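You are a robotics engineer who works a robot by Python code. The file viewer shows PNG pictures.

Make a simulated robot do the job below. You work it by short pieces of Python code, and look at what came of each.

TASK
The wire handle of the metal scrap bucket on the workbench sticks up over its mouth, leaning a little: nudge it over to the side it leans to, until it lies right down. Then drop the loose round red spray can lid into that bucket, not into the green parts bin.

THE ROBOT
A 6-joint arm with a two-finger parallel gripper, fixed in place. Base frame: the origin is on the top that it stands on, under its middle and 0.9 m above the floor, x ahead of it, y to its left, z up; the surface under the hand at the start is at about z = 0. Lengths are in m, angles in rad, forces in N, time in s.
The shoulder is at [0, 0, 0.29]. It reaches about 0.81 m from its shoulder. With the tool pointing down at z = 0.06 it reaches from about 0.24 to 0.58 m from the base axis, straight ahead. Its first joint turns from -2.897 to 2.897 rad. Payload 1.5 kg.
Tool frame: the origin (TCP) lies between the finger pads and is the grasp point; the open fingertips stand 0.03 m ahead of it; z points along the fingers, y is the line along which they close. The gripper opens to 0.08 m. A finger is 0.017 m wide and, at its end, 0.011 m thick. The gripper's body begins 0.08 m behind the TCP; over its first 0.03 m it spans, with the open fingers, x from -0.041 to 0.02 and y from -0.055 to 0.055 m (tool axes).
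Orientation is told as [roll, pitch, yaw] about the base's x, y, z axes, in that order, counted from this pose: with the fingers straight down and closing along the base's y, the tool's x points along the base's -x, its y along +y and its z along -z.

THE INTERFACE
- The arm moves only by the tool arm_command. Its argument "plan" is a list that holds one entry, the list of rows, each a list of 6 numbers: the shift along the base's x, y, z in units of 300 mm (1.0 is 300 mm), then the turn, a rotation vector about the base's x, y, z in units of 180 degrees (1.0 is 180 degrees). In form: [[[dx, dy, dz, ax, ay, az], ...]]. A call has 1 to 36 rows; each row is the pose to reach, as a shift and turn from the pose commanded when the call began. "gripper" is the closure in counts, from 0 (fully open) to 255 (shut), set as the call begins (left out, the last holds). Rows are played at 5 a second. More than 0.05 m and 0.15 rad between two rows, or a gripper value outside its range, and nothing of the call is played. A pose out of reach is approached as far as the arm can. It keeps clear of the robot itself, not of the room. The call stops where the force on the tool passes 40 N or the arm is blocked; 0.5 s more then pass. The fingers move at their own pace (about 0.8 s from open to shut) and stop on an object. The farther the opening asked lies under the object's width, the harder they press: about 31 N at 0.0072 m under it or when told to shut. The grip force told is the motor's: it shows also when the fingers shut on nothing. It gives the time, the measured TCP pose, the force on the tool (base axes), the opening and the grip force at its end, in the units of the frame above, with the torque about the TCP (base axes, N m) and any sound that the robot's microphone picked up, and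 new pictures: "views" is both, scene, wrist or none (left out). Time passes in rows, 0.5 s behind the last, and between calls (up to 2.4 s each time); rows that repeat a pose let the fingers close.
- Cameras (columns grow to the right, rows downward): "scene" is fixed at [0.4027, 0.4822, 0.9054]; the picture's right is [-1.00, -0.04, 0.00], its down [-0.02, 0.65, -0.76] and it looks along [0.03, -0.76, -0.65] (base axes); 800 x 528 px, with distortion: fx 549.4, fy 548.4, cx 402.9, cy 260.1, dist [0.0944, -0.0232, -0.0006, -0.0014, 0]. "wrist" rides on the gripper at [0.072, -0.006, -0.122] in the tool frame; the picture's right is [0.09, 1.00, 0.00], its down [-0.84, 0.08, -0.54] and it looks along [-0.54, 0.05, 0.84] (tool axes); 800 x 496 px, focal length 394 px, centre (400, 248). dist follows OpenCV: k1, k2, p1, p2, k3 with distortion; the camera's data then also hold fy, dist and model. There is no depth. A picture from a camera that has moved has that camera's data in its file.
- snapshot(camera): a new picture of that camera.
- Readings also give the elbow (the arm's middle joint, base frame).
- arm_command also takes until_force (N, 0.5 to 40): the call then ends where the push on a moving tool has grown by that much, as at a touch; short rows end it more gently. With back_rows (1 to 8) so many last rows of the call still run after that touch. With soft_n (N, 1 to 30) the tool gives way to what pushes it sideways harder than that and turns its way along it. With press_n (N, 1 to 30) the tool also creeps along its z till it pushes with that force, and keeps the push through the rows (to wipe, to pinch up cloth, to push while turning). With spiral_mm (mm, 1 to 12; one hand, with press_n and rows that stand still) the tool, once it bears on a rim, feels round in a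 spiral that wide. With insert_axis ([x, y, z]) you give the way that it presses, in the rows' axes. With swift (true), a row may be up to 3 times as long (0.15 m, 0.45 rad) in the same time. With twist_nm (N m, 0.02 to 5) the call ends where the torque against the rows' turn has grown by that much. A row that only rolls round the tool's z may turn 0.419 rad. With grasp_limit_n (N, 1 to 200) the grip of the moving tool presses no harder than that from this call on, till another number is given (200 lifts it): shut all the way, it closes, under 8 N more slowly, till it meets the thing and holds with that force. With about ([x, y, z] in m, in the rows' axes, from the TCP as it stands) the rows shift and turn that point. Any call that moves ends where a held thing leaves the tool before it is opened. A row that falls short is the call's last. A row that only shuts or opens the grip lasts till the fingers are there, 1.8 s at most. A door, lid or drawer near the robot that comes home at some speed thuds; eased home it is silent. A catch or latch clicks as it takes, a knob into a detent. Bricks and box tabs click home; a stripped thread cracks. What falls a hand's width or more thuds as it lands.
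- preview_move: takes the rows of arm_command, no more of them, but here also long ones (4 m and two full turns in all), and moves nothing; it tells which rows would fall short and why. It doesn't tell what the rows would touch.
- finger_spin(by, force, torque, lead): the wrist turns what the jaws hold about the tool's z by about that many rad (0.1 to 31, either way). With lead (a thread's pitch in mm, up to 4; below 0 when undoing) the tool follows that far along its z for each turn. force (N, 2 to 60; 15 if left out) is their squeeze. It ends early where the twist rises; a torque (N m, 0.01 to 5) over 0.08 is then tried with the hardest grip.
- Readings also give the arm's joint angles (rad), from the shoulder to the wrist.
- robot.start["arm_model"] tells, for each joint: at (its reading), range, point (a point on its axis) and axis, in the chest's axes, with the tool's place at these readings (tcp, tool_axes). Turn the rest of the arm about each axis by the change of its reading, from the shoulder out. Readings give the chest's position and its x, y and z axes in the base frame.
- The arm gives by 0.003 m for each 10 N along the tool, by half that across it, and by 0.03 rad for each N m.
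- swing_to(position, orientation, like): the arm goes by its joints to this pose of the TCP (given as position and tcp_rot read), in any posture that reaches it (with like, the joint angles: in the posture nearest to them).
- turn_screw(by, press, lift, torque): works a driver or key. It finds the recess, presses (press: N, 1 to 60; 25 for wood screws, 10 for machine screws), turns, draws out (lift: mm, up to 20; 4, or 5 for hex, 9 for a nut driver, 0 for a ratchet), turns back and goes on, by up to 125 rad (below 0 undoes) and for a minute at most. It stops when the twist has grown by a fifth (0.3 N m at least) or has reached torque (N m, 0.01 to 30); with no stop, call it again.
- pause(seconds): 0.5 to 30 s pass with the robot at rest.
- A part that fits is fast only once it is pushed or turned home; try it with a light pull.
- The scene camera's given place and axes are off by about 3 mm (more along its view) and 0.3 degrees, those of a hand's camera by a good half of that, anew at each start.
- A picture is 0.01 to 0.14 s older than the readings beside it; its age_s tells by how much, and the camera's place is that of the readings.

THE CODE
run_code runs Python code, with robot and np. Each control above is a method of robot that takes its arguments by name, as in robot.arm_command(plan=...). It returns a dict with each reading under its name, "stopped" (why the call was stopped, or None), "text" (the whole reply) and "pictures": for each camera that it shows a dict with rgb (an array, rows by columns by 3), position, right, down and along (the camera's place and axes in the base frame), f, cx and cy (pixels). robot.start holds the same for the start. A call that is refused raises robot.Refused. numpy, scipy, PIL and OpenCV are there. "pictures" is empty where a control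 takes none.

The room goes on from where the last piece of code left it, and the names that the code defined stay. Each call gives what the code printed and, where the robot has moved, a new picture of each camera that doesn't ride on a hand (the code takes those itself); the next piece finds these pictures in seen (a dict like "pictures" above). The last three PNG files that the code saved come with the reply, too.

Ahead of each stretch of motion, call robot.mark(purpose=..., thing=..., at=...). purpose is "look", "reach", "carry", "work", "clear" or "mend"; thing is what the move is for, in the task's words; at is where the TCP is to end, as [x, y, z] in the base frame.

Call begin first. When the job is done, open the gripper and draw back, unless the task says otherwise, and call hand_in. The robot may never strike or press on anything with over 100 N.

Request:
begin()

```text
The code runs in /workdir/runs/start0.
clock: 0.0
position: [0.1659, -0.2384, 0.4948]
tcp_rot: [-0.001, 0.0, 0.001]
contact_force: [0.5, 0.6, 0.2]
torque: [0.02, 0.02, -0.03]
finger_gap: 0.0801
grip_force: 0.0
joint angles: [0.963, 0.035, 0.0, 1.162, -1.011, 2.532, -1.974]
elbow: [0.0252, -0.0336, 0.5889]
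chest position: [0.0002, 0.0002, 0.2899]
chest axes: [[1.0, 0.0004, 0.0], [-0.0004, 1.0, 0.0], [0.0, 0.0, 1.0]]
at 0 s; pictures: scene
```

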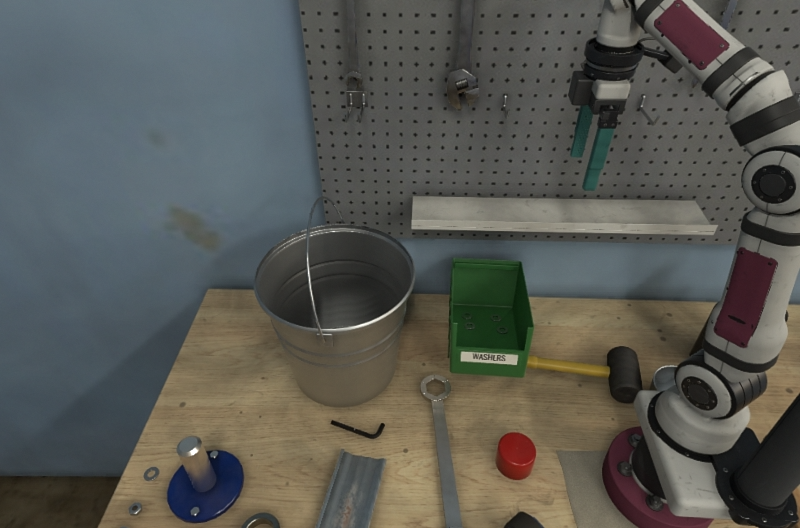

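```python
from PIL import Image
import cv2
print(robot.start.keys())
print(robot.start['arm_model'])
s=robot.snapshot(camera='scene'); w=robot.snapshot(camera='wrist')
print(s.keys())
S=s['pictures']['scene']; W=w['pictures']['wrist']
print({k:v for k,v in S.items() if k!='rgb'}); print({k:v for k,v in W.items() if k!='rgb'})
Image.fromarray(S['rgb']).crop((230,170,450,420)).resize((1100,1250),Image.BICUBIC).save('a.png')
Image.fromarray(W['rgb']).save('w.png')
```

```text
dict_keys(['stopped', 'text', 'clock', 'position', 'tcp_rot', 'contact_force', 'torque', 'finger_gap', 'grip_force', 'joint angles', 'elbow', 'chest position', 'chest axes', 'pictures', 'arm_model'])
{'at': [0.96377, 0.03438, 0.0, 1.16204, -1.01037, 2.53335, -1.97484], 'range': [[-2.86234, 2.86234], [-1.46608, 2.05949], [0.0, 0.0], [0.03491, 2.56563], [-2.86234, 2.86234], [-2.86234, 2.86234], [-3.00197, 3.00197]], 'point': [[0.0, 0.0, -0.1], [0.0, 0.0, 0.0], [0.0018, -0.0025, 0.09], [0.023, -0.0331, 0.2988], [0.0643, -0.0926, 0.3595], [0.1654, -0.2381, 0.4291], [0.1654, -0.2382, 0.3591]], 'axis': [[0.0, 0.0, -1.0], [0.8214, 0.5704, 0.0], [0.0, 0.0, 0.0], [0.8214, 0.5704, 0.0], [0.5309, -0.7645, 0.3657], [0.7965, -0.3402, -0.4998], [0.0003, -0.0005, -1.0]], 'slides': [False, False, False, False, False, False, False], 'tcp': [0.1654, -0.2382, 0.2041], 'tool_axes': [[-1.0, -0.0006, -0.0003], [-0.0006, 1.0, -0.0005], [0.0003, -0.0005, -1.0]]}
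dict_keys(['stopped', 'text', 'taken', 'pictures'])
{'position': array([0.4027, 0.4822, 0.9054]), 'right': array([-0.9993, -0.0381,  0.    ]), 'down': array([-0.0249,  0.6543, -0.7558]), 'along': array([ 0.0288, -0.7553, -0.6548]), 'f': 549.4, 'cx': 402.9, 'cy': 260.1, 'fy': 548.4, 'dist': array([ 0.0944, -0.0232, -0.0006, -0.0014,  0.    ]), 'model': 'radial', 'age_s': 0.045}
{'position': array([ 0.091 , -0.2443,  0.6165]), 'right': array([-9.280e-02,  9.957e-01, -5.000e-04]), 'down': array([0.8366, 0.0782, 0.5423]), 'along': array([ 0.54  ,  0.0498, -0.8402]), 'f': 393.6, 'cx': 400.0, 'cy': 248.0, 'age_s': 0.024}
at 0 s; pictures: a.png, w.png
```

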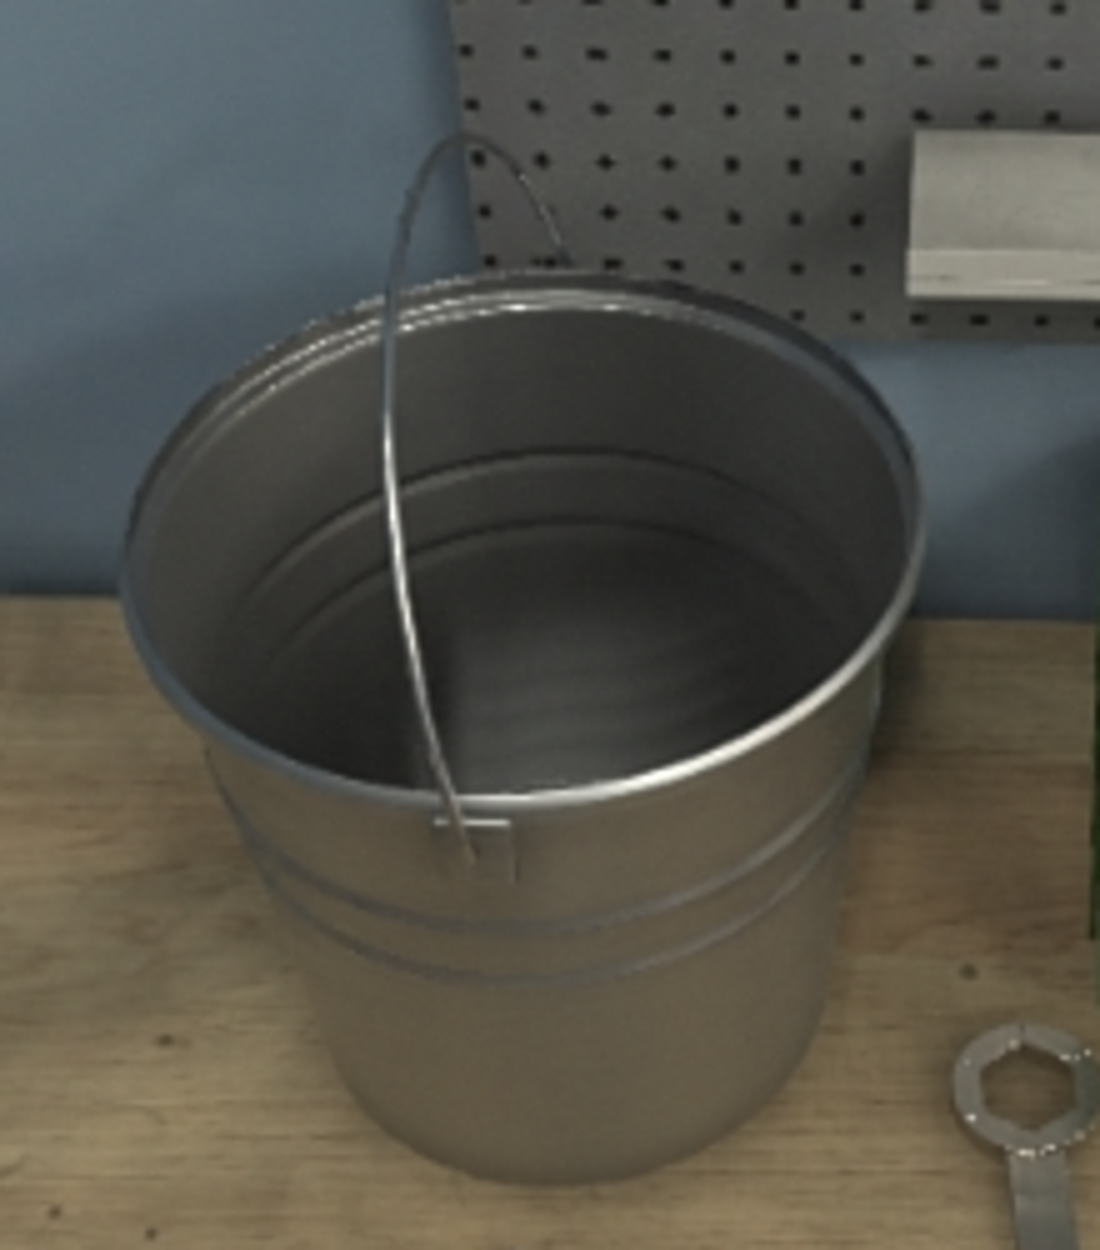

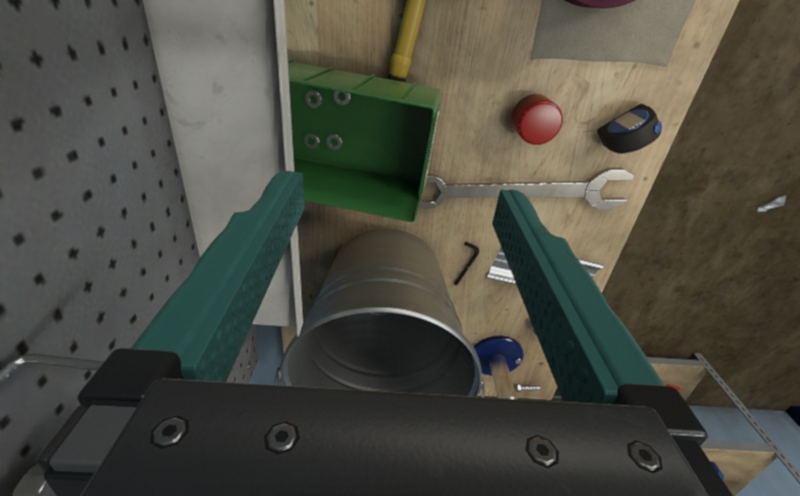

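```python
from scipy.optimize import least_squares
from scipy.spatial.transform import Rotation as Rot
def proj(C,P):
    P=np.atleast_2d(P)-C['position']
    x=P@C['right']/(P@C['along']); y=P@C['down']/(P@C['along'])
    if 'dist' in C:
        k1,k2,p1,p2,k3=C['dist']; r2=x*x+y*y; g=1+k1*r2+k2*r2**2+k3*r2**3
        x,y=x*g+2*p1*x*y+p2*(r2+2*x*x), y*g+p1*(r2+2*y*y)+2*p2*x*y
    return np.stack([C['cx']+C['f']*x, C['cy']+C.get('fy',C['f'])*y],1)
def ray(C,u,v):
    K=np.array([[C['f'],0,C['cx']],[0,C.get('fy',C['f']),C['cy']],[0,0,1]])
    x,y=cv2.undistortPoints(np.array([[[u,v]]],float),K,np.array(C.get('dist',np.zeros(5)),float))[0,0]
    d=x*C['right']+y*C['down']+C['along']; return d/np.linalg.norm(d)
def onz(C,u,v,z):
    d=ray(C,u,v); return C['position']+d*(z-C['position'][2])/d[2]
def tri(obs):
    A=np.zeros((3,3));b=np.zeros(3)
    for C,u,v in obs:
        d=ray(C,u,v);M=np.eye(3)-np.outer(d,d);A+=M;b+=M@C['position']
    p=np.linalg.solve(A,b);return p,[np.round(proj(C,p)[0]-[u,v],1) for C,u,v in obs]
def crop(C,box,k,name,gain=1):
    im=Image.fromarray(np.clip(C['rgb'].astype(float)*gain,0,255).astype('uint8')).crop(box); im=im.resize((im.width*k,im.height*k),Image.BICUBIC); im.save(name); return im
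crop(W,(260,210,520,410),5,'a.png',1.5)
crop(W,(490,75,590,165),10,'b.png')
crop(S,(475,415,555,495),12,'c.png')
```

```text
at 0 s; pictures: a.png, b.png, c.png
```

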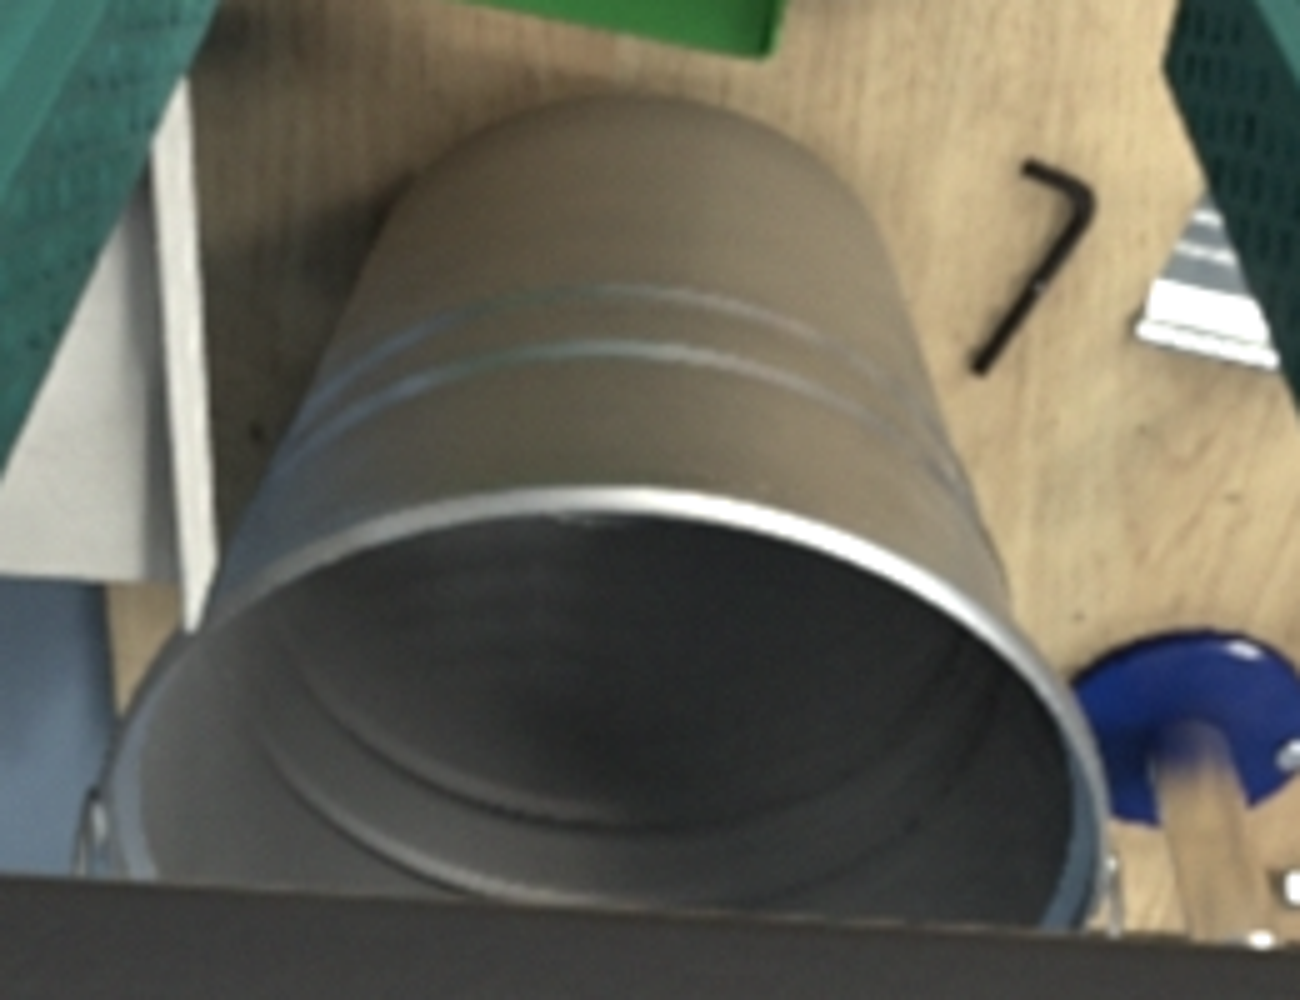

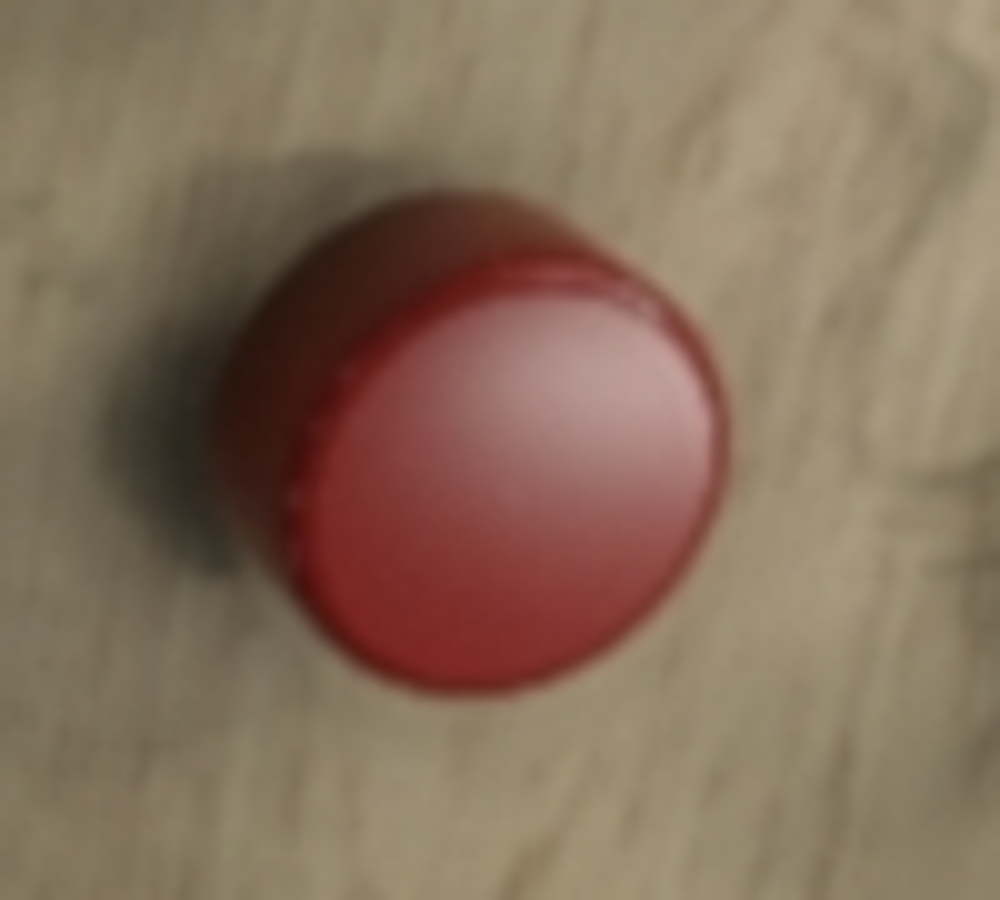

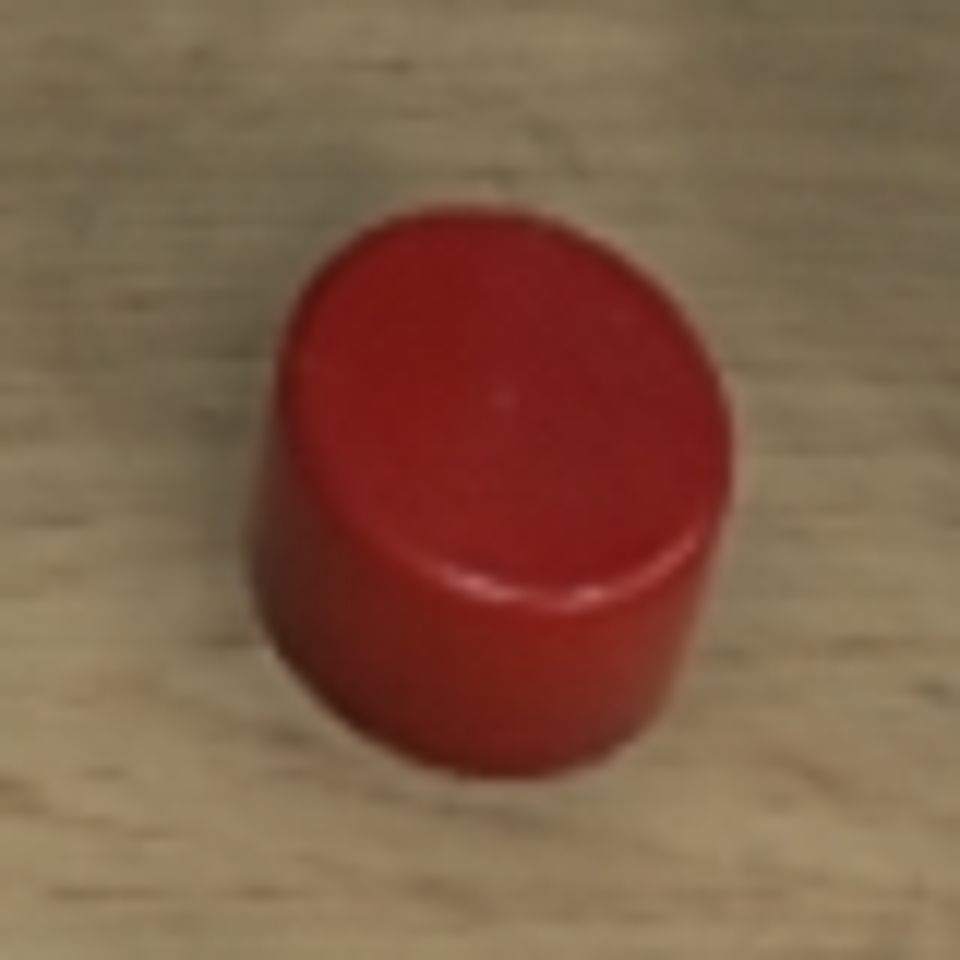

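```python
def cp(pts,box,k): return np.array(pts,float)/k+np.array(box[:2])-0.5
lt,e=tri([(S,*cp([504,403],(475,415),12)),(W,*cp([512,485],(490,75),10))]); print('lid top',lt,e)
print('hexkey', tri([(S,331.5,422),(W,*cp([978,372],(260,210),5))]))
rimS=cp([(128,590),(150,495),(230,385),(380,308),(550,280),(700,298),(830,365),(905,470),(917,550),(880,635),(800,712),(660,779),(520,802),(370,795),(240,742),(160,668)],(230,170),5)
rimW=cp([(122,800),(140,720),(205,635),(300,565),(450,513),(620,497),(780,522),(900,572),(1000,645),(1075,740),(1095,830),(1080,900)],(260,210),5)
th=np.linspace(0,2*np.pi,1441)
def circ(c,r): return np.stack([c[0]+r*np.cos(th),c[1]+r*np.sin(th),c[2]+0*th],1)
def dist(C,P,pts):
    q=proj(C,P); return np.min(np.linalg.norm(q[None]-pts[:,None],axis=2),1)
f=lambda p: np.r_[dist(S,circ(p[:3],p[3]),rimS),dist(W,circ(p[:3],p[3]),rimW)]
r=least_squares(f,[.53,-.22,.23,.13],diff_step=1e-3); print('rim',r.x,np.round(r.fun,1)); rim=r.x
botS=cp([(345,1085),(400,1140),(480,1175),(570,1186),(670,1165),(760,1105),(815,1020)],(230,170),5)
botW=cp([(415,185),(500,125),(620,93),(740,115),(830,175)],(260,210),5)
f=lambda p: np.r_[dist(S,circ(p[:3],p[3]),botS),dist(W,circ(p[:3],p[3]),botW)]
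r=least_squares(f,[.53,-.22,.01,.1],diff_step=1e-3); print('bot',r.x,np.round(r.fun,1))
lidS=cp([(280,380),(330,260),(470,205),(620,260),(710,370),(735,470),(690,560),(570,610),(440,580),(320,480)],(475,415),12)
lidW=cp([(290,520),(340,380),(450,280),(560,255),(680,320),(730,440),(680,580),(560,675),(450,697),(330,630)],(490,75),10)
f=lambda p: np.r_[dist(S,circ(p[:3],p[3]),lidS),dist(W,circ(p[:3],p[3]),lidW)]
r=least_squares(f,[*lt,.03],diff_step=1e-3); print('lid',r.x,np.round(r.fun,1)); lid=r.x
lb=cp([(250,570),(300,680),(400,755),(510,780),(610,750),(670,680)],(475,415),12)
lbW=cp([(220,400),(270,290),(360,215),(460,190),(550,210)],(490,75),10)
f=lambda p: np.r_[dist(S,circ(p[:3],p[3]),lb),dist(W,circ(p[:3],p[3]),lbW)]
r=least_squares(f,[lt[0],lt[1],0.001,.03],diff_step=1e-3,x_scale=.01); print('lid bot',r.x,np.round(r.fun,1))
print('near pivot',tri([(S,*cp([474,860],(230,170),5)),(W,*cp([1113,865],(260,210),5))]))
print('shelf', tri([(S,412,221),(W,*cp([180,625],(260,210),5))]))
```

```text
lid top [ 0.22809504 -0.02950038  0.04448207] [array([0.5, 0.2]), array([-0.5,  0.6])]
hexkey (array([ 0.55708095, -0.09246293,  0.0052425 ]), [array([-0.1, -0.1]), array([ 0. , -0.1])])
rim [ 0.54852458 -0.22852462  0.25593723  0.13547666] [0.9 0.6 0.7 0.5 0.4 0.4 0.4 0.5 0.9 0.6 0.1 0.2 0.7 0.3 0.1 0.3 0.9 0.2
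 0.6 0.2 0.3 0.8 0.5 0.3 0.9 0.1 0.1 0.6]
bot [ 0.54915566 -0.22978437  0.00148776  0.10185095] [0.4 0.2 0.4 0.1 0.3 0.3 0.3 0.2 0.5 0.7 0.4 0.2]
lid [ 0.22768944 -0.02973872  0.04409838  0.03085936] [1.  0.6 0.3 0.5 0.8 0.  0.1 0.3 0.6 0.1 0.2 0.4 0.5 0.8 0.2 0.4 0.1 0.3
 0.1 0.6]
lid bot [ 0.22823082 -0.0295917   0.00144204  0.0319812 ] [0.1 0.3 0.1 0.  0.4 0.8 0.4 0.1 0.3 0.3 0.5]
near pivot (array([ 0.54802445, -0.08241087,  0.24409346]), [array([-0.5, -0.6]), array([ 0.4, -0.7])])
shelf (array([ 0.41787623, -0.32979889,  0.29940749]), [array([-0.5, -0.9]), array([ 1. , -1.4])])
at 0 s; pictures: none, as the robot has not moved
```

```python
hS=cp([(472,860),(450,800),(425,715),(405,610),(392,510),(388,410),(392,310),(405,220),(430,160),(465,135),(500,150),(530,190),(555,235),(568,262)],(230,170),5)
hW=cp([(97,792),(86,830),(80,868),(1113,865),(1116,900),(1117,930)],(260,210),5)
ph=np.linspace(0,np.pi,1201)
def handle(yaw,lean,R,H,zp,c=None):
    c=rim if c is None else c
    a=np.array([-np.sin(yaw),np.cos(yaw),0]); n=np.array([np.cos(yaw),np.sin(yaw),0])
    u=np.cos(lean)*np.array([0,0,1.])+np.sin(lean)*n
    return np.array([c[0],c[1],zp])+R*np.cos(ph)[:,None]*a+H*np.sin(ph)[:,None]*u
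def f(p):
    P=handle(*p); return np.r_[dist(S,P,hS),0.5*dist(W,P,hW),(proj(S,P[0])[0]-hS[0])]
r=least_squares(f,[0.01,.2,.146,.15,.24],diff_step=1e-3,x_scale=[.1,.1,.01,.01,.01]); print(r.x,np.degrees(r.x[:2]),np.round(r.fun,1)); hp=r.x
P=handle(*hp); print(P[0],P[600],P[-1])
from PIL import ImageDraw
def overlay(C,box,k,curves,name,gain=1):
    im=crop(C,box,k,name,gain); d=ImageDraw.Draw(im)
    for P,col in curves:
        for u,v in (proj(C,P)+.5-box[:2])*k: d.ellipse((u-1.5,v-1.5,u+1.5,v+1.5),fill=col)
    im.save(name)
overlay(S,(230,170,450,420),5,[(P[::20],'red'),(circ(rim[:3],rim[3])[::20],'lime')],'a.png')
print('wall',onz(S,300,291,0),onz(S,600,298,0),'edge',onz(S,207,289,0),onz(S,100,527,0))
for uv in [(412,221),(717,226),(413,196),(697,200)]: print(onz(S,*uv,.3))
```

```text
[0.00251933 0.19668623 0.14547149 0.14655567 0.24160129] [ 0.14434702 11.26929103] [0.  0.1 0.1 0.1 0.2 0.1 0.2 0.1 0.1 0.  0.  0.4 0.1 0.2 0.2 0.1 0.2 0.1
 0.1 0.2 0.1 0.1]
[ 0.54815809 -0.08305359  0.24160129] [ 0.57716448 -0.22845246  0.38533131] [ 0.54889107 -0.37399564  0.24160129]
wall [ 0.68028967 -0.44167353  0.        ] [-0.01728205 -0.44564481  0.        ] edge [ 0.89733257 -0.44092527  0.        ] [0.89237968 0.09648245 0.        ]
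[ 0.41682784 -0.32630441  0.3       ]
[-0.12107768 -0.32888757  0.3       ]
[ 0.41695547 -0.40718403  0.3       ]
[-0.1156501  -0.40918473  0.3       ]
at 0 s; pictures: a.png
```

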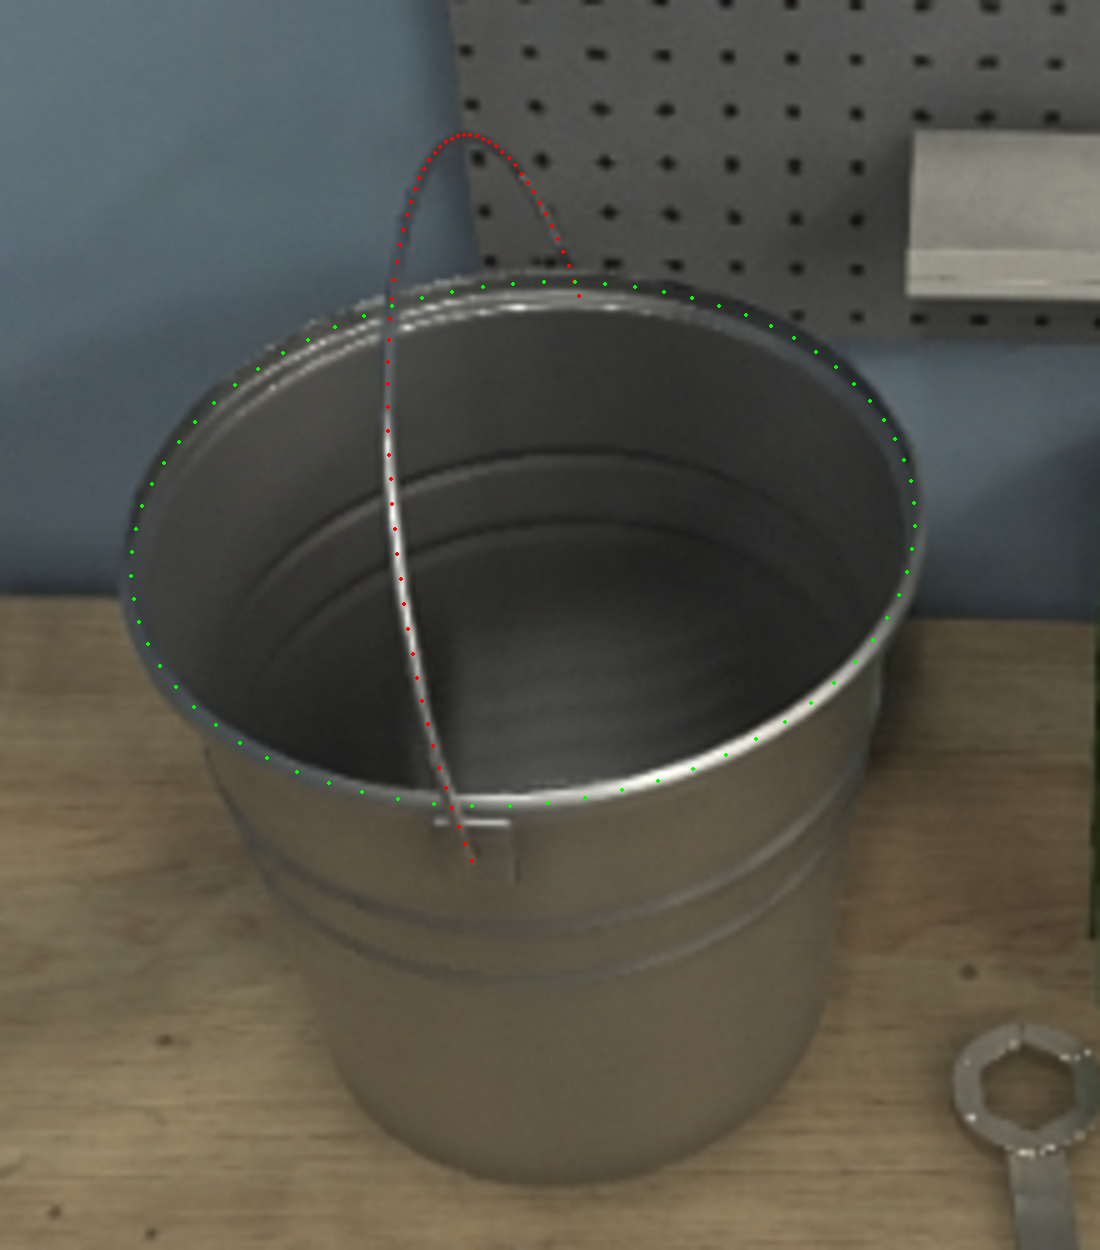

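```python
cur={'p':np.array(robot.start['position'],float),'R':Rot.from_euler('xyz',robot.start['tcp_rot'])}
def rows(poses):
    return [[*((np.array(p)-cur['p'])/.3),*((R*cur['R'].inv()).as_rotvec()/np.pi)] for p,R in poses]
def tolist(r): return [[[float(x) for x in q] for q in r]]
def go(poses,**k):
    r=robot.arm_command(plan=tolist(rows(poses)),**k)
    if r['stopped'] or np.linalg.norm(np.array(r['position'])-poses[-1][0])>.004:
        cur['p']=np.array(r['position']);cur['R']=Rot.from_euler('xyz',r['tcp_rot'])
    else: cur['p']=np.array(poses[-1][0]);cur['R']=poses[-1][1]
    print(r['text']); return r
def prev(poses): print(robot.preview_move(plan=tolist(rows(poses)))['text'])
from math import comb
def path(ctrl,R1,p0=None,R0=None,step=.044,astep=.135,rspan=(0,1)):
    p0=cur['p'] if p0 is None else p0; R0=cur['R'] if R0 is None else R0
    C=np.array([p0,*ctrl]);n=len(C)-1;t=np.linspace(0,1,400)
    B=sum(comb(n,i)*(t**i*(1-t)**(n-i))[:,None]*C[i] for i in range(n+1))
    s=np.r_[0,np.cumsum(np.linalg.norm(np.diff(B,axis=0),axis=1))];L=s[-1];rv=(R1*R0.inv()).as_rotvec()
    for N in range(2,37):
        v=np.minimum(1,np.minimum(np.arange(N)+.8,N-np.arange(N)-.4)/2.5);u=np.cumsum(v)/v.sum()
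        a=np.clip((u-rspan[0])/(rspan[1]-rspan[0]),0,1)
        if np.diff(np.r_[0,u]).max()*L<=step and np.diff(np.r_[0,a]).max()*np.linalg.norm(rv)<=astep: break
    return [(np.array([np.interp(x*L,s,B[:,j]) for j in range(3)]),Rot.from_rotvec(rv*y)*R0) for x,y in zip(u,a)]
hc=np.array([rim[0],rim[1],hp[4]])
def pushpose(L,rad=.1462,back=0.002):
    t=np.interp(L,[10,75],[64,50]); R=Rot.from_euler('xyz',[0,-t,0],degrees=True); z=R.apply([0,0,-1.])
    l=np.radians(L); tip=hc+rad*np.array([np.sin(l),0,np.cos(l)])-back*np.array([np.cos(l),0,-np.sin(l)])
    return tip-.03*z,R
pre=pushpose(11,back=.03); print(pre[0])
app=path([pre[0]],pre[1]); print(len(app))
prev(app+[pushpose(L) for L in range(10,80,5)])
```

```text
[ 0.52005784 -0.22852462  0.40409186]
11
every row is in reach
at 0 s; pictures: scene
```

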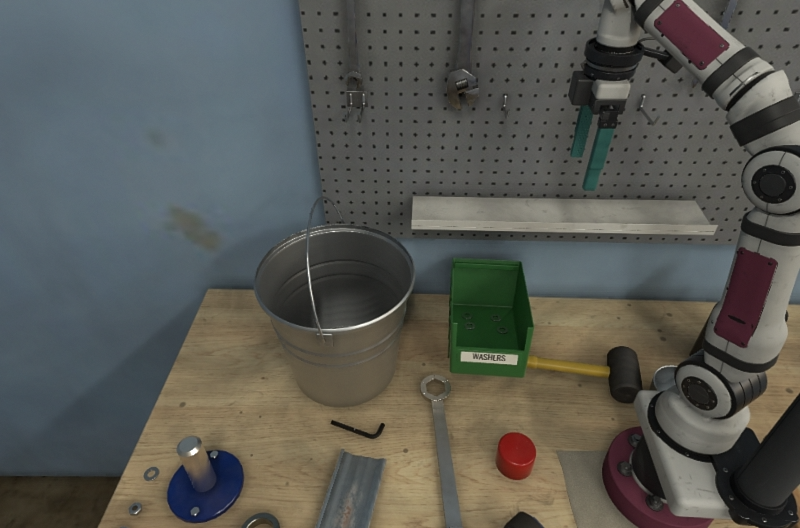

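```python
M=robot.start['arm_model']; ch=np.array(robot.start['chest position'])
def fk(q):
    R=np.eye(3);t=np.zeros(3);pts=[]
    for i in range(7):
        p=np.array(M['point'][i]);pts.append(R@p+t+ch)
        Ri=Rot.from_rotvec(np.array(M['axis'][i])*(q[i]-M['at'][i])).as_matrix()
        t=t+R@(p-Ri@p);R=R@Ri
    return R@np.array(M['tcp'])+t+ch,Rot.from_matrix(R),pts
def sim(poses,q):
    q=np.array(q,float)
    for p,R in poses:
        def f(x):
            a,b,_=fk(x);return np.r_[a-p,.3*(b*R.inv()).as_rotvec(),1e-4*(x-q)]
        r=least_squares(f,q);q=r.x;pts=fk(q)[2]
        print(np.round(p,3),np.round(q[[0,1,3,4,5,6]],2),'el',np.round(pts[3],2),'wr',np.round(pts[5],2),round(np.linalg.norm(r.fun[:6]),4))
    return q
q1=sim(app+[pushpose(L) for L in range(10,80,10)],robot.start['joint angles'])
```

```text
[ 0.179 -0.238  0.492] [ 0.95  0.04  1.17 -0.92  2.46 -1.9 ] el [ 0.02 -0.03  0.59] wr [ 0.17 -0.24  0.72] 0.0
[ 0.207 -0.237  0.484] [ 0.93  0.04  1.21 -0.73  2.29 -1.73] el [ 0.02 -0.03  0.59] wr [ 0.18 -0.24  0.71] 0.0
[ 0.247 -0.236  0.474] [ 0.89  0.04  1.27 -0.5   2.06 -1.55] el [ 0.03 -0.03  0.59] wr [ 0.19 -0.24  0.69] 0.0
[ 0.287 -0.235  0.464] [ 0.86  0.04  1.33 -0.29  1.83 -1.42] el [ 0.03 -0.03  0.59] wr [ 0.2  -0.23  0.67] 0.0
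[ 0.326 -0.234  0.454] [ 0.82  0.05  1.4  -0.11  1.6  -1.32] el [ 0.03 -0.03  0.59] wr [ 0.22 -0.23  0.65] 0.0
[ 0.366 -0.233  0.444] [ 0.78  0.07  1.47  0.08  1.38 -1.27] el [ 0.04 -0.04  0.59] wr [ 0.23 -0.23  0.63] 0.0
[ 0.406 -0.232  0.433] [ 0.74  0.1   1.53  0.27  1.16 -1.26] el [ 0.04 -0.04  0.59] wr [ 0.25 -0.23  0.6 ] 0.0
[ 0.445 -0.231  0.423] [ 0.7   0.15  1.58  0.49  0.96 -1.32] el [ 0.06 -0.05  0.58] wr [ 0.27 -0.23  0.57] 0.0
[ 0.485 -0.229  0.413] [ 0.66  0.22  1.6   0.77  0.78 -1.46] el [ 0.08 -0.06  0.58] wr [ 0.3  -0.23  0.53] 0.0
[ 0.511 -0.229  0.407] [ 0.63  0.28  1.61  0.98  0.7  -1.6 ] el [ 0.09 -0.07  0.57] wr [ 0.31 -0.23  0.51] 0.0
[ 0.52  -0.229  0.404] [ 0.62  0.3   1.61  1.07  0.68 -1.67] el [ 0.1  -0.07  0.57] wr [ 0.32 -0.23  0.5 ] 0.0
[ 0.545 -0.229  0.399] [ 0.59  0.37  1.52  1.06  0.65 -1.63] el [ 0.11 -0.08  0.56] wr [ 0.34 -0.23  0.5 ] 0.0
[ 0.57  -0.229  0.394] [ 0.55  0.45  1.39  0.91  0.64 -1.45] el [ 0.14 -0.08  0.55] wr [ 0.37 -0.23  0.5 ] 0.0
[ 0.594 -0.229  0.384] [ 0.52  0.54  1.25  0.75  0.66 -1.29] el [ 0.16 -0.09  0.53] wr [ 0.4  -0.23  0.5 ] 0.0
[ 0.616 -0.229  0.371] [ 0.49  0.64  1.12  0.62  0.69 -1.16] el [ 0.18 -0.1   0.51] wr [ 0.43 -0.23  0.49] 0.0
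[ 0.635 -0.229  0.354] [ 0.47  0.73  0.99  0.5   0.73 -1.06] el [ 0.2  -0.1   0.49] wr [ 0.45 -0.23  0.48] 0.0
[ 0.65  -0.229  0.334] [ 0.45  0.83  0.86  0.4   0.78 -0.98] el [ 0.22 -0.11  0.47] wr [ 0.47 -0.23  0.47] 0.0
[ 0.662 -0.229  0.312] [ 0.44  0.92  0.75  0.32  0.83 -0.92] el [ 0.23 -0.11  0.45] wr [ 0.49 -0.23  0.45] 0.0
at 0 s; pictures: none, as the robot has not moved
```

```python
robot.mark(purpose='reach',thing='wire handle of the scrap bucket',at=[float(x) for x in pre[0]])
r=go(app,gripper=255,views='both')
W1=r['pictures']['wrist'];S1=r['pictures']['scene']
tip=cur['p']+.03*cur['R'].apply([0,0,-1.])
overlay(W1,(0,0,800,496),2,[(P[::20],'red'),(tip[None],'yellow')],'w.png',1.3)
overlay(S1,(230,130,480,380),4,[(P[::20],'red'),(tip[None],'yellow')],'a.png',1.3)
```

```text
clock: 2.6
position: [0.5208, -0.2279, 0.4042]
tcp_rot: [0.006, -1.11, -0.003]
contact_force: [0.7, 0.5, -0.2]
torque: [-0.04, 0.02, 0.0]
finger_gap: 0.0
grip_force: 21.8
joint angles: [0.621, 0.302, 0.0, 1.602, 1.059, 0.682, -1.658]
elbow: [0.0962, -0.0685, 0.5678]
joints allow a turn about the tool's z of: [4.712, -1.222]
chest position: [0.0002, 0.0002, 0.2899]
chest axes: [[1.0, 0.0, 0.0], [0.0, 1.0, 0.0], [0.0, 0.0, 1.0]]
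at 3 s; pictures: scene, w.png, a.png
```

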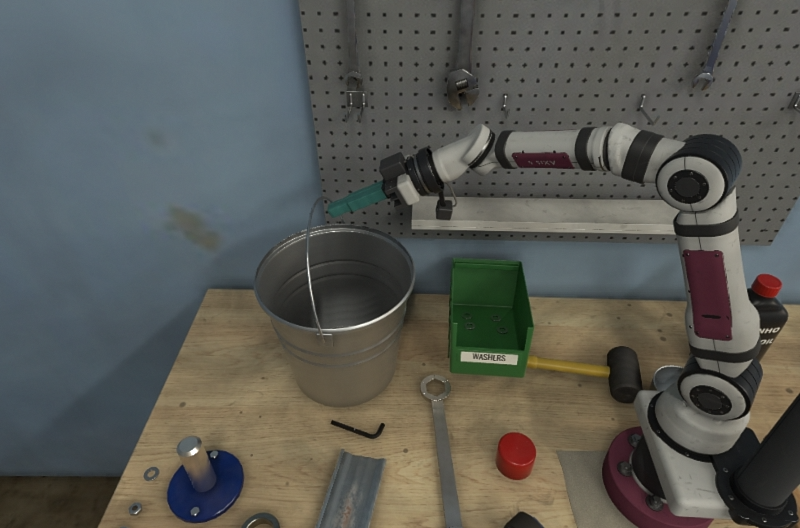

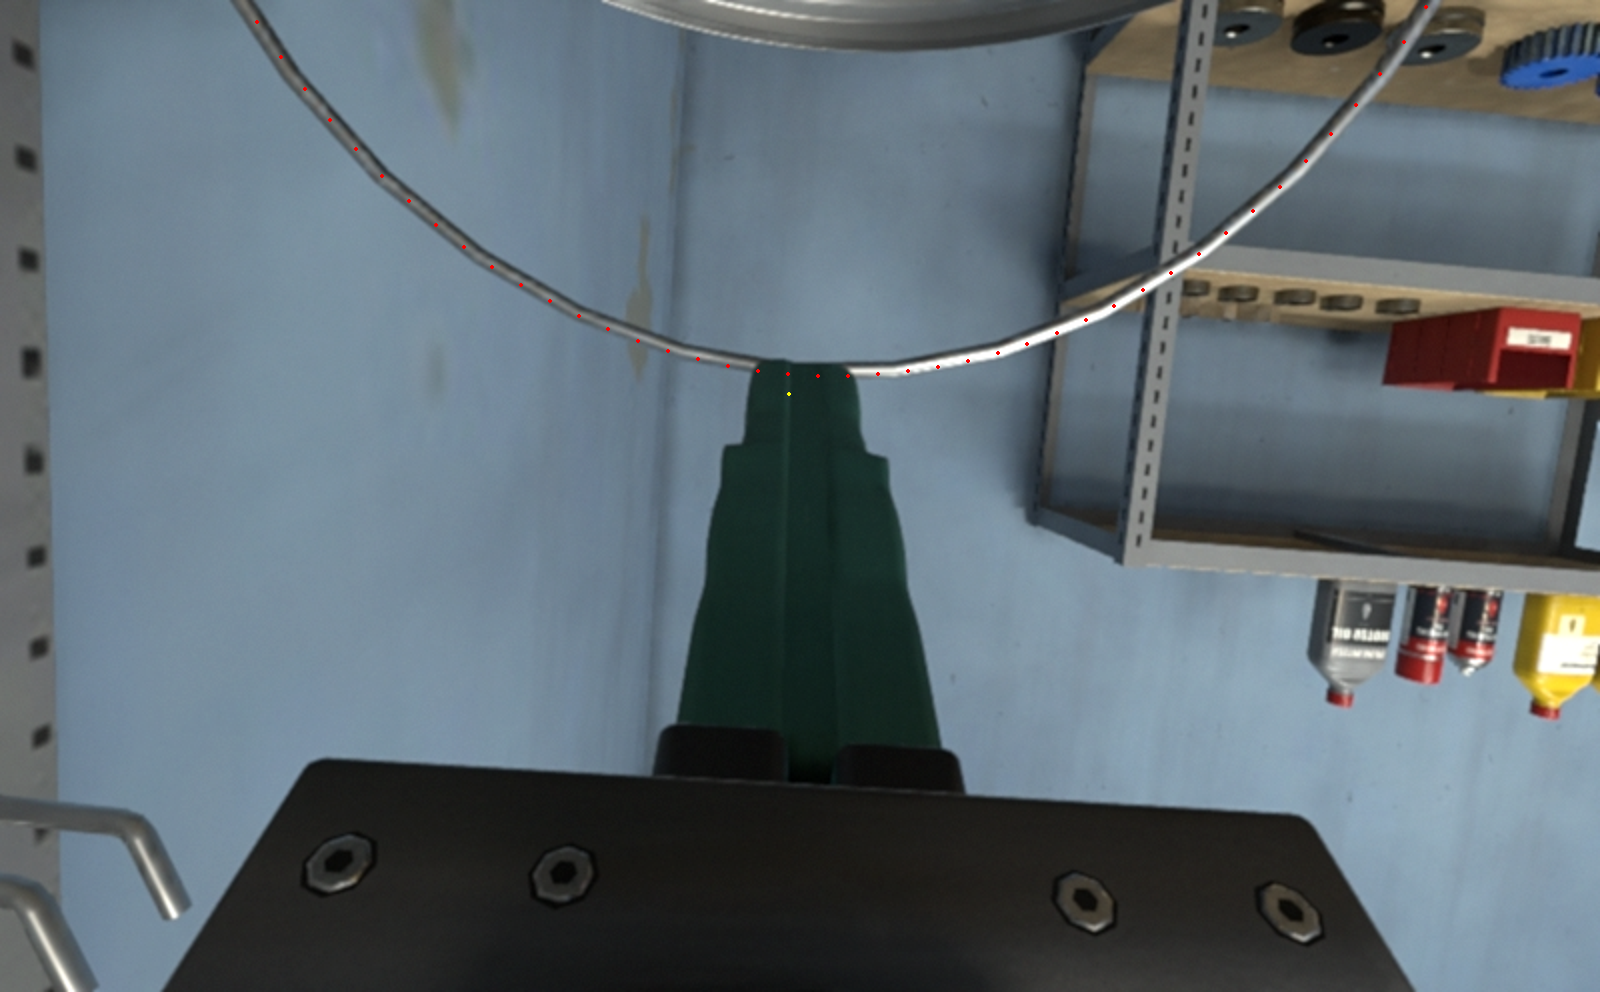

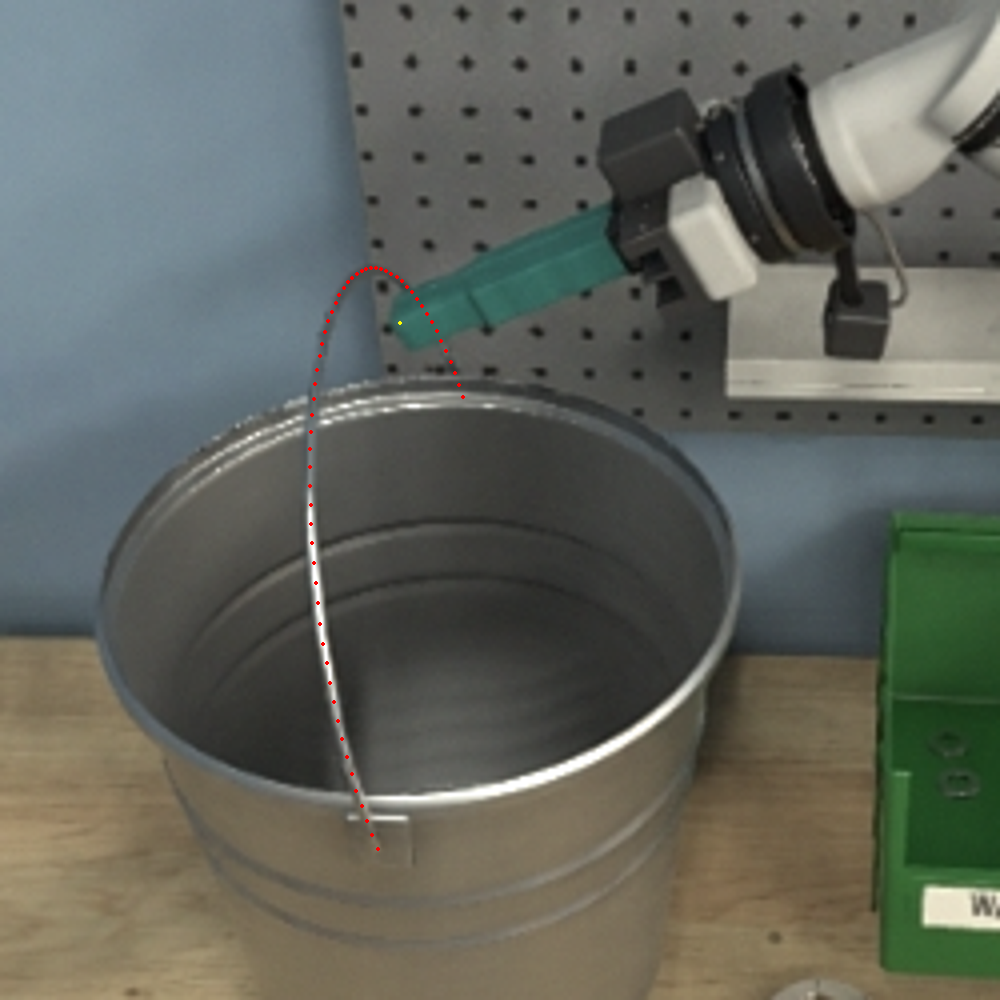

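```python
arc=[pushpose(11,rad=.1455,back=b) for b in (.021,.011,.002)]+[pushpose(L,rad=.1455) for L in range(15,56,4)]
robot.mark(purpose='work',thing='wire handle of the scrap bucket',at=[float(x) for x in arc[-1][0]])
r=go(arc,views='both')
W2=r['pictures']['wrist'];S2=r['pictures']['scene']
crop(W2,(0,0,800,496),1,'w.png',1.3)
crop(S2,(200,170,450,420),4,'a.png',1.3)
```

```text
clock: 5.8
position: [0.6419, -0.2273, 0.3431]
tcp_rot: [0.002, -0.952, 0.001]
contact_force: [-0.8, 0.3, -0.3]
torque: [0.0, 0.01, 0.01]
finger_gap: 0.0
grip_force: 21.3
joint angles: [0.463, 0.771, 0.0, 0.939, 0.464, 0.745, -1.03]
elbow: [0.2065, -0.1039, 0.4826]
joints allow a turn about the tool's z of: [4.014, -1.92]
chest position: [0.0002, 0.0002, 0.2899]
chest axes: [[1.0, 0.0, 0.0], [0.0, 1.0, 0.0], [0.0, 0.0, 1.0]]
at 6 s; pictures: scene, w.png, a.png
```

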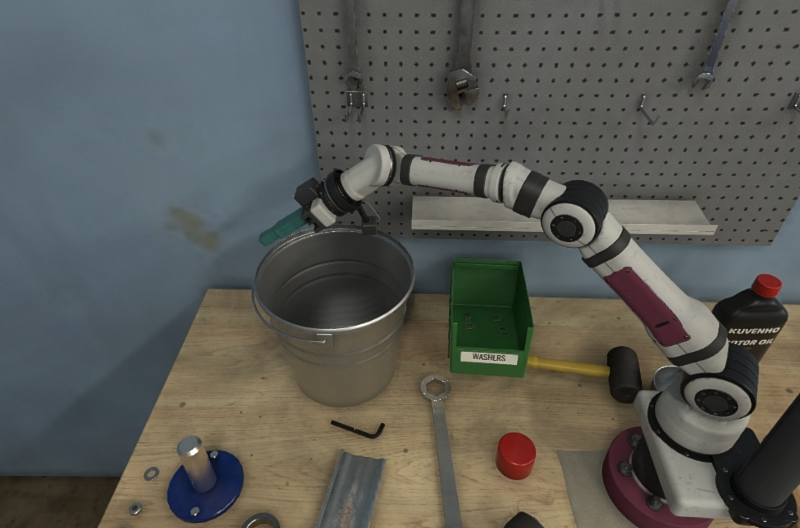

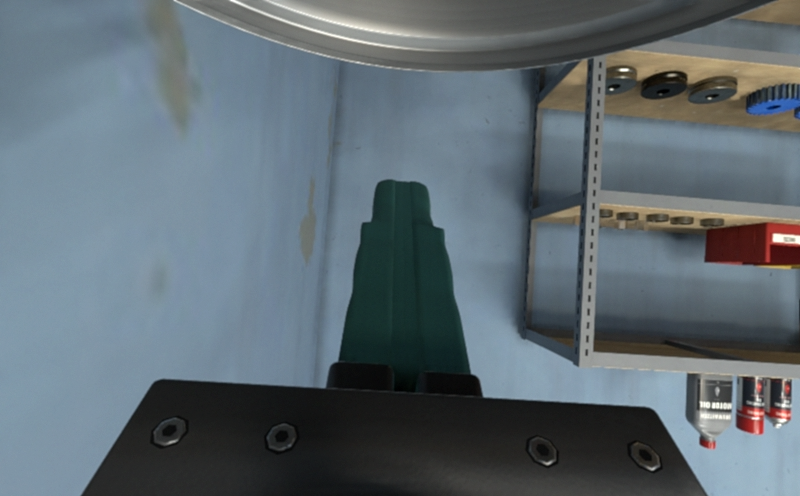

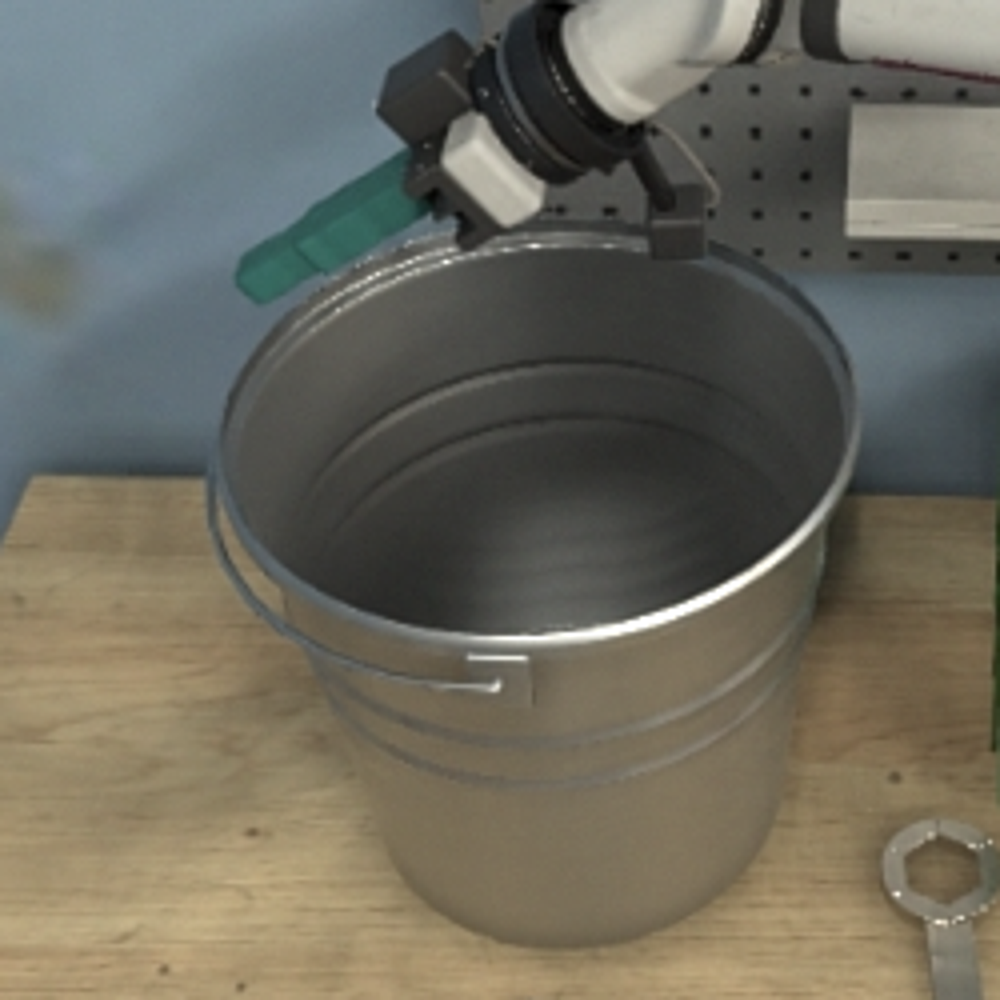

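```python
h2=cp([(495,686),(420,683),(350,663),(290,630),(245,590),(218,540),(212,490)],(200,170),4)
rr=least_squares(lambda p:dist(S2,handle(hp[0],p[0],*hp[2:]),h2),[1.7],diff_step=1e-3);print(np.degrees(rr.x),np.round(rr.fun,1))
print('tape',onz(W,598,133,0.0),onz(W,660,128,.03),onz(S,520,513,.035))
print('bin',onz(S,450,372,0),onz(S,524,376,0))
G=np.array([.228,-.0296,.037])
for pit in (0,5,10):
    Rg=Rot.from_euler('xyz',[0,pit,-7],degrees=True)
    above=G+[0.004,0,.075]
    pa=path([[.50,-.17,.44],[.25,-.03,.46],[.235,-.03,.26],above],Rg,rspan=(0,.85))
    print(pit,len(pa)); prev(pa+[(G+[0,0,.03],Rg),(G,Rg)])
```

```text
[92.02687272] [0.6 0.2 0.1 0.6 0.5 0.8 1.3]
tape [2.44606050e-01 8.14709081e-02 1.11022302e-16] [0.22139894 0.15434423 0.03      ] [0.23546325 0.07370521 0.035     ]
bin [ 0.33365093 -0.21841178  0.        ] [ 0.18546344 -0.21504247  0.        ]
0 18
every row is in reach
5 18
every row is in reach
10 18
every row is in reach
at 6 s; pictures: scene
```

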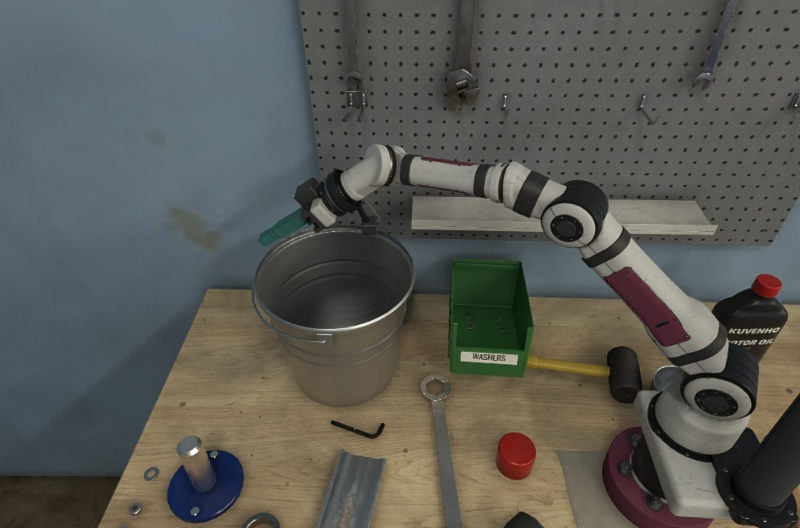

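```python
Rg=Rot.from_euler('xyz',[0,0,-7],degrees=True)
above=G+[0,0,.075]
pa=path([[.52,-.17,.39],[.27,-.04,.42],[.228,-.03,.26],above],Rg,rspan=(0,.85))
prev(pa+[(G+[0,0,.03],Rg),(G,Rg)])
q2=sim(pa+[(G,Rg)],r['joint angles'])
def clear(poses,extra=[]):
    loc=np.array([[0,.05,-.03],[0,-.05,-.03],[-.09,0,.10],[.04,.055,.08],[.04,-.055,.08]]+extra)
    C=circ(rim[:3],rim[3])[::10]
    return [round(float(np.linalg.norm((p+R.apply(loc))[:,None]-C[None],axis=2).min()),3) for p,R in poses]
print(clear(pa))
```

```text
every row is in reach
[ 0.631 -0.223  0.348] [ 0.46  0.73  0.99  0.42  0.76 -1.  ] el [ 0.2  -0.1   0.49] wr [ 0.45 -0.22  0.48] 0.0
[ 0.604 -0.21   0.356] [ 0.45  0.62  1.11  0.36  0.78 -0.95] el [ 0.18 -0.09  0.52] wr [ 0.43 -0.21  0.5 ] 0.0
[ 0.568 -0.192  0.365] [ 0.44  0.49  1.25  0.26  0.82 -0.88] el [ 0.15 -0.07  0.54] wr [ 0.41 -0.19  0.52] 0.0
[ 0.53  -0.174  0.371] [ 0.42  0.37  1.37  0.16  0.88 -0.82] el [ 0.13 -0.06  0.56] wr [ 0.38 -0.17  0.54] 0.0
[ 0.493 -0.155  0.375] [ 0.4   0.26  1.48  0.06  0.95 -0.76] el [ 0.1  -0.04  0.57] wr [ 0.36 -0.15  0.55] 0.0
[ 0.455 -0.136  0.375] [ 0.38  0.16  1.58 -0.03  1.02 -0.71] el [ 0.07 -0.03  0.58] wr [ 0.33 -0.13  0.56] 0.0
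[ 0.418 -0.118  0.371] [ 0.35  0.07  1.68 -0.11  1.09 -0.66] el [ 0.05 -0.02  0.59] wr [ 0.31 -0.11  0.57] 0.0
[ 0.381 -0.1    0.363] [ 0.32 -0.02  1.78 -0.18  1.15 -0.62] el [ 0.02 -0.01  0.59] wr [ 0.29 -0.1   0.57] 0.0
[ 0.345 -0.082  0.35 ] [ 0.29 -0.1   1.88 -0.23  1.2  -0.57] el [0.   0.   0.59] wr [ 0.27 -0.08  0.56] 0.0
[ 0.312 -0.067  0.33 ] [ 0.25 -0.16  2.   -0.27  1.22 -0.52] el [-0.02  0.    0.59] wr [ 0.25 -0.06  0.55] 0.0
[ 0.283 -0.053  0.303] [ 0.21 -0.2   2.11 -0.3   1.21 -0.46] el [-0.03  0.01  0.59] wr [ 0.24 -0.05  0.52] 0.0
[ 0.26  -0.043  0.269] [ 0.18 -0.19  2.23 -0.3   1.16 -0.39] el [-0.03  0.01  0.59] wr [ 0.23 -0.04  0.49] 0.0
[ 0.244 -0.036  0.231] [ 0.15 -0.14  2.32 -0.28  1.07 -0.33] el [-0.01  0.    0.59] wr [ 0.23 -0.04  0.46] 0.0
[ 0.234 -0.032  0.191] [ 0.14 -0.05  2.4  -0.24  0.92 -0.26] el [ 0.02 -0.    0.59] wr [ 0.23 -0.03  0.42] 0.0
[ 0.229 -0.03   0.149] [ 0.13  0.06  2.48 -0.18  0.7  -0.19] el [ 0.05 -0.01  0.59] wr [ 0.23 -0.03  0.37] 0.0
[ 0.228 -0.03   0.122] [ 0.13  0.15  2.51 -0.14  0.55 -0.15] el [ 0.07 -0.01  0.58] wr [ 0.23 -0.03  0.35] 0.0
[ 0.228 -0.03   0.112] [ 0.13  0.19  2.52 -0.13  0.5  -0.13] el [ 0.09 -0.01  0.58] wr [ 0.23 -0.03  0.34] 0.0
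[ 0.228 -0.03   0.037] [ 0.13  0.51  2.53 -0.03  0.11 -0.03] el [ 0.17 -0.02  0.54] wr [ 0.23 -0.03  0.26] 0.0
[0.076, 0.087, 0.097, 0.098, 0.096, 0.097, 0.088, 0.09, 0.106, 0.131, 0.158, 0.186, 0.18, 0.178, 0.185, 0.192, 0.195]
at 6 s; pictures: scene
```

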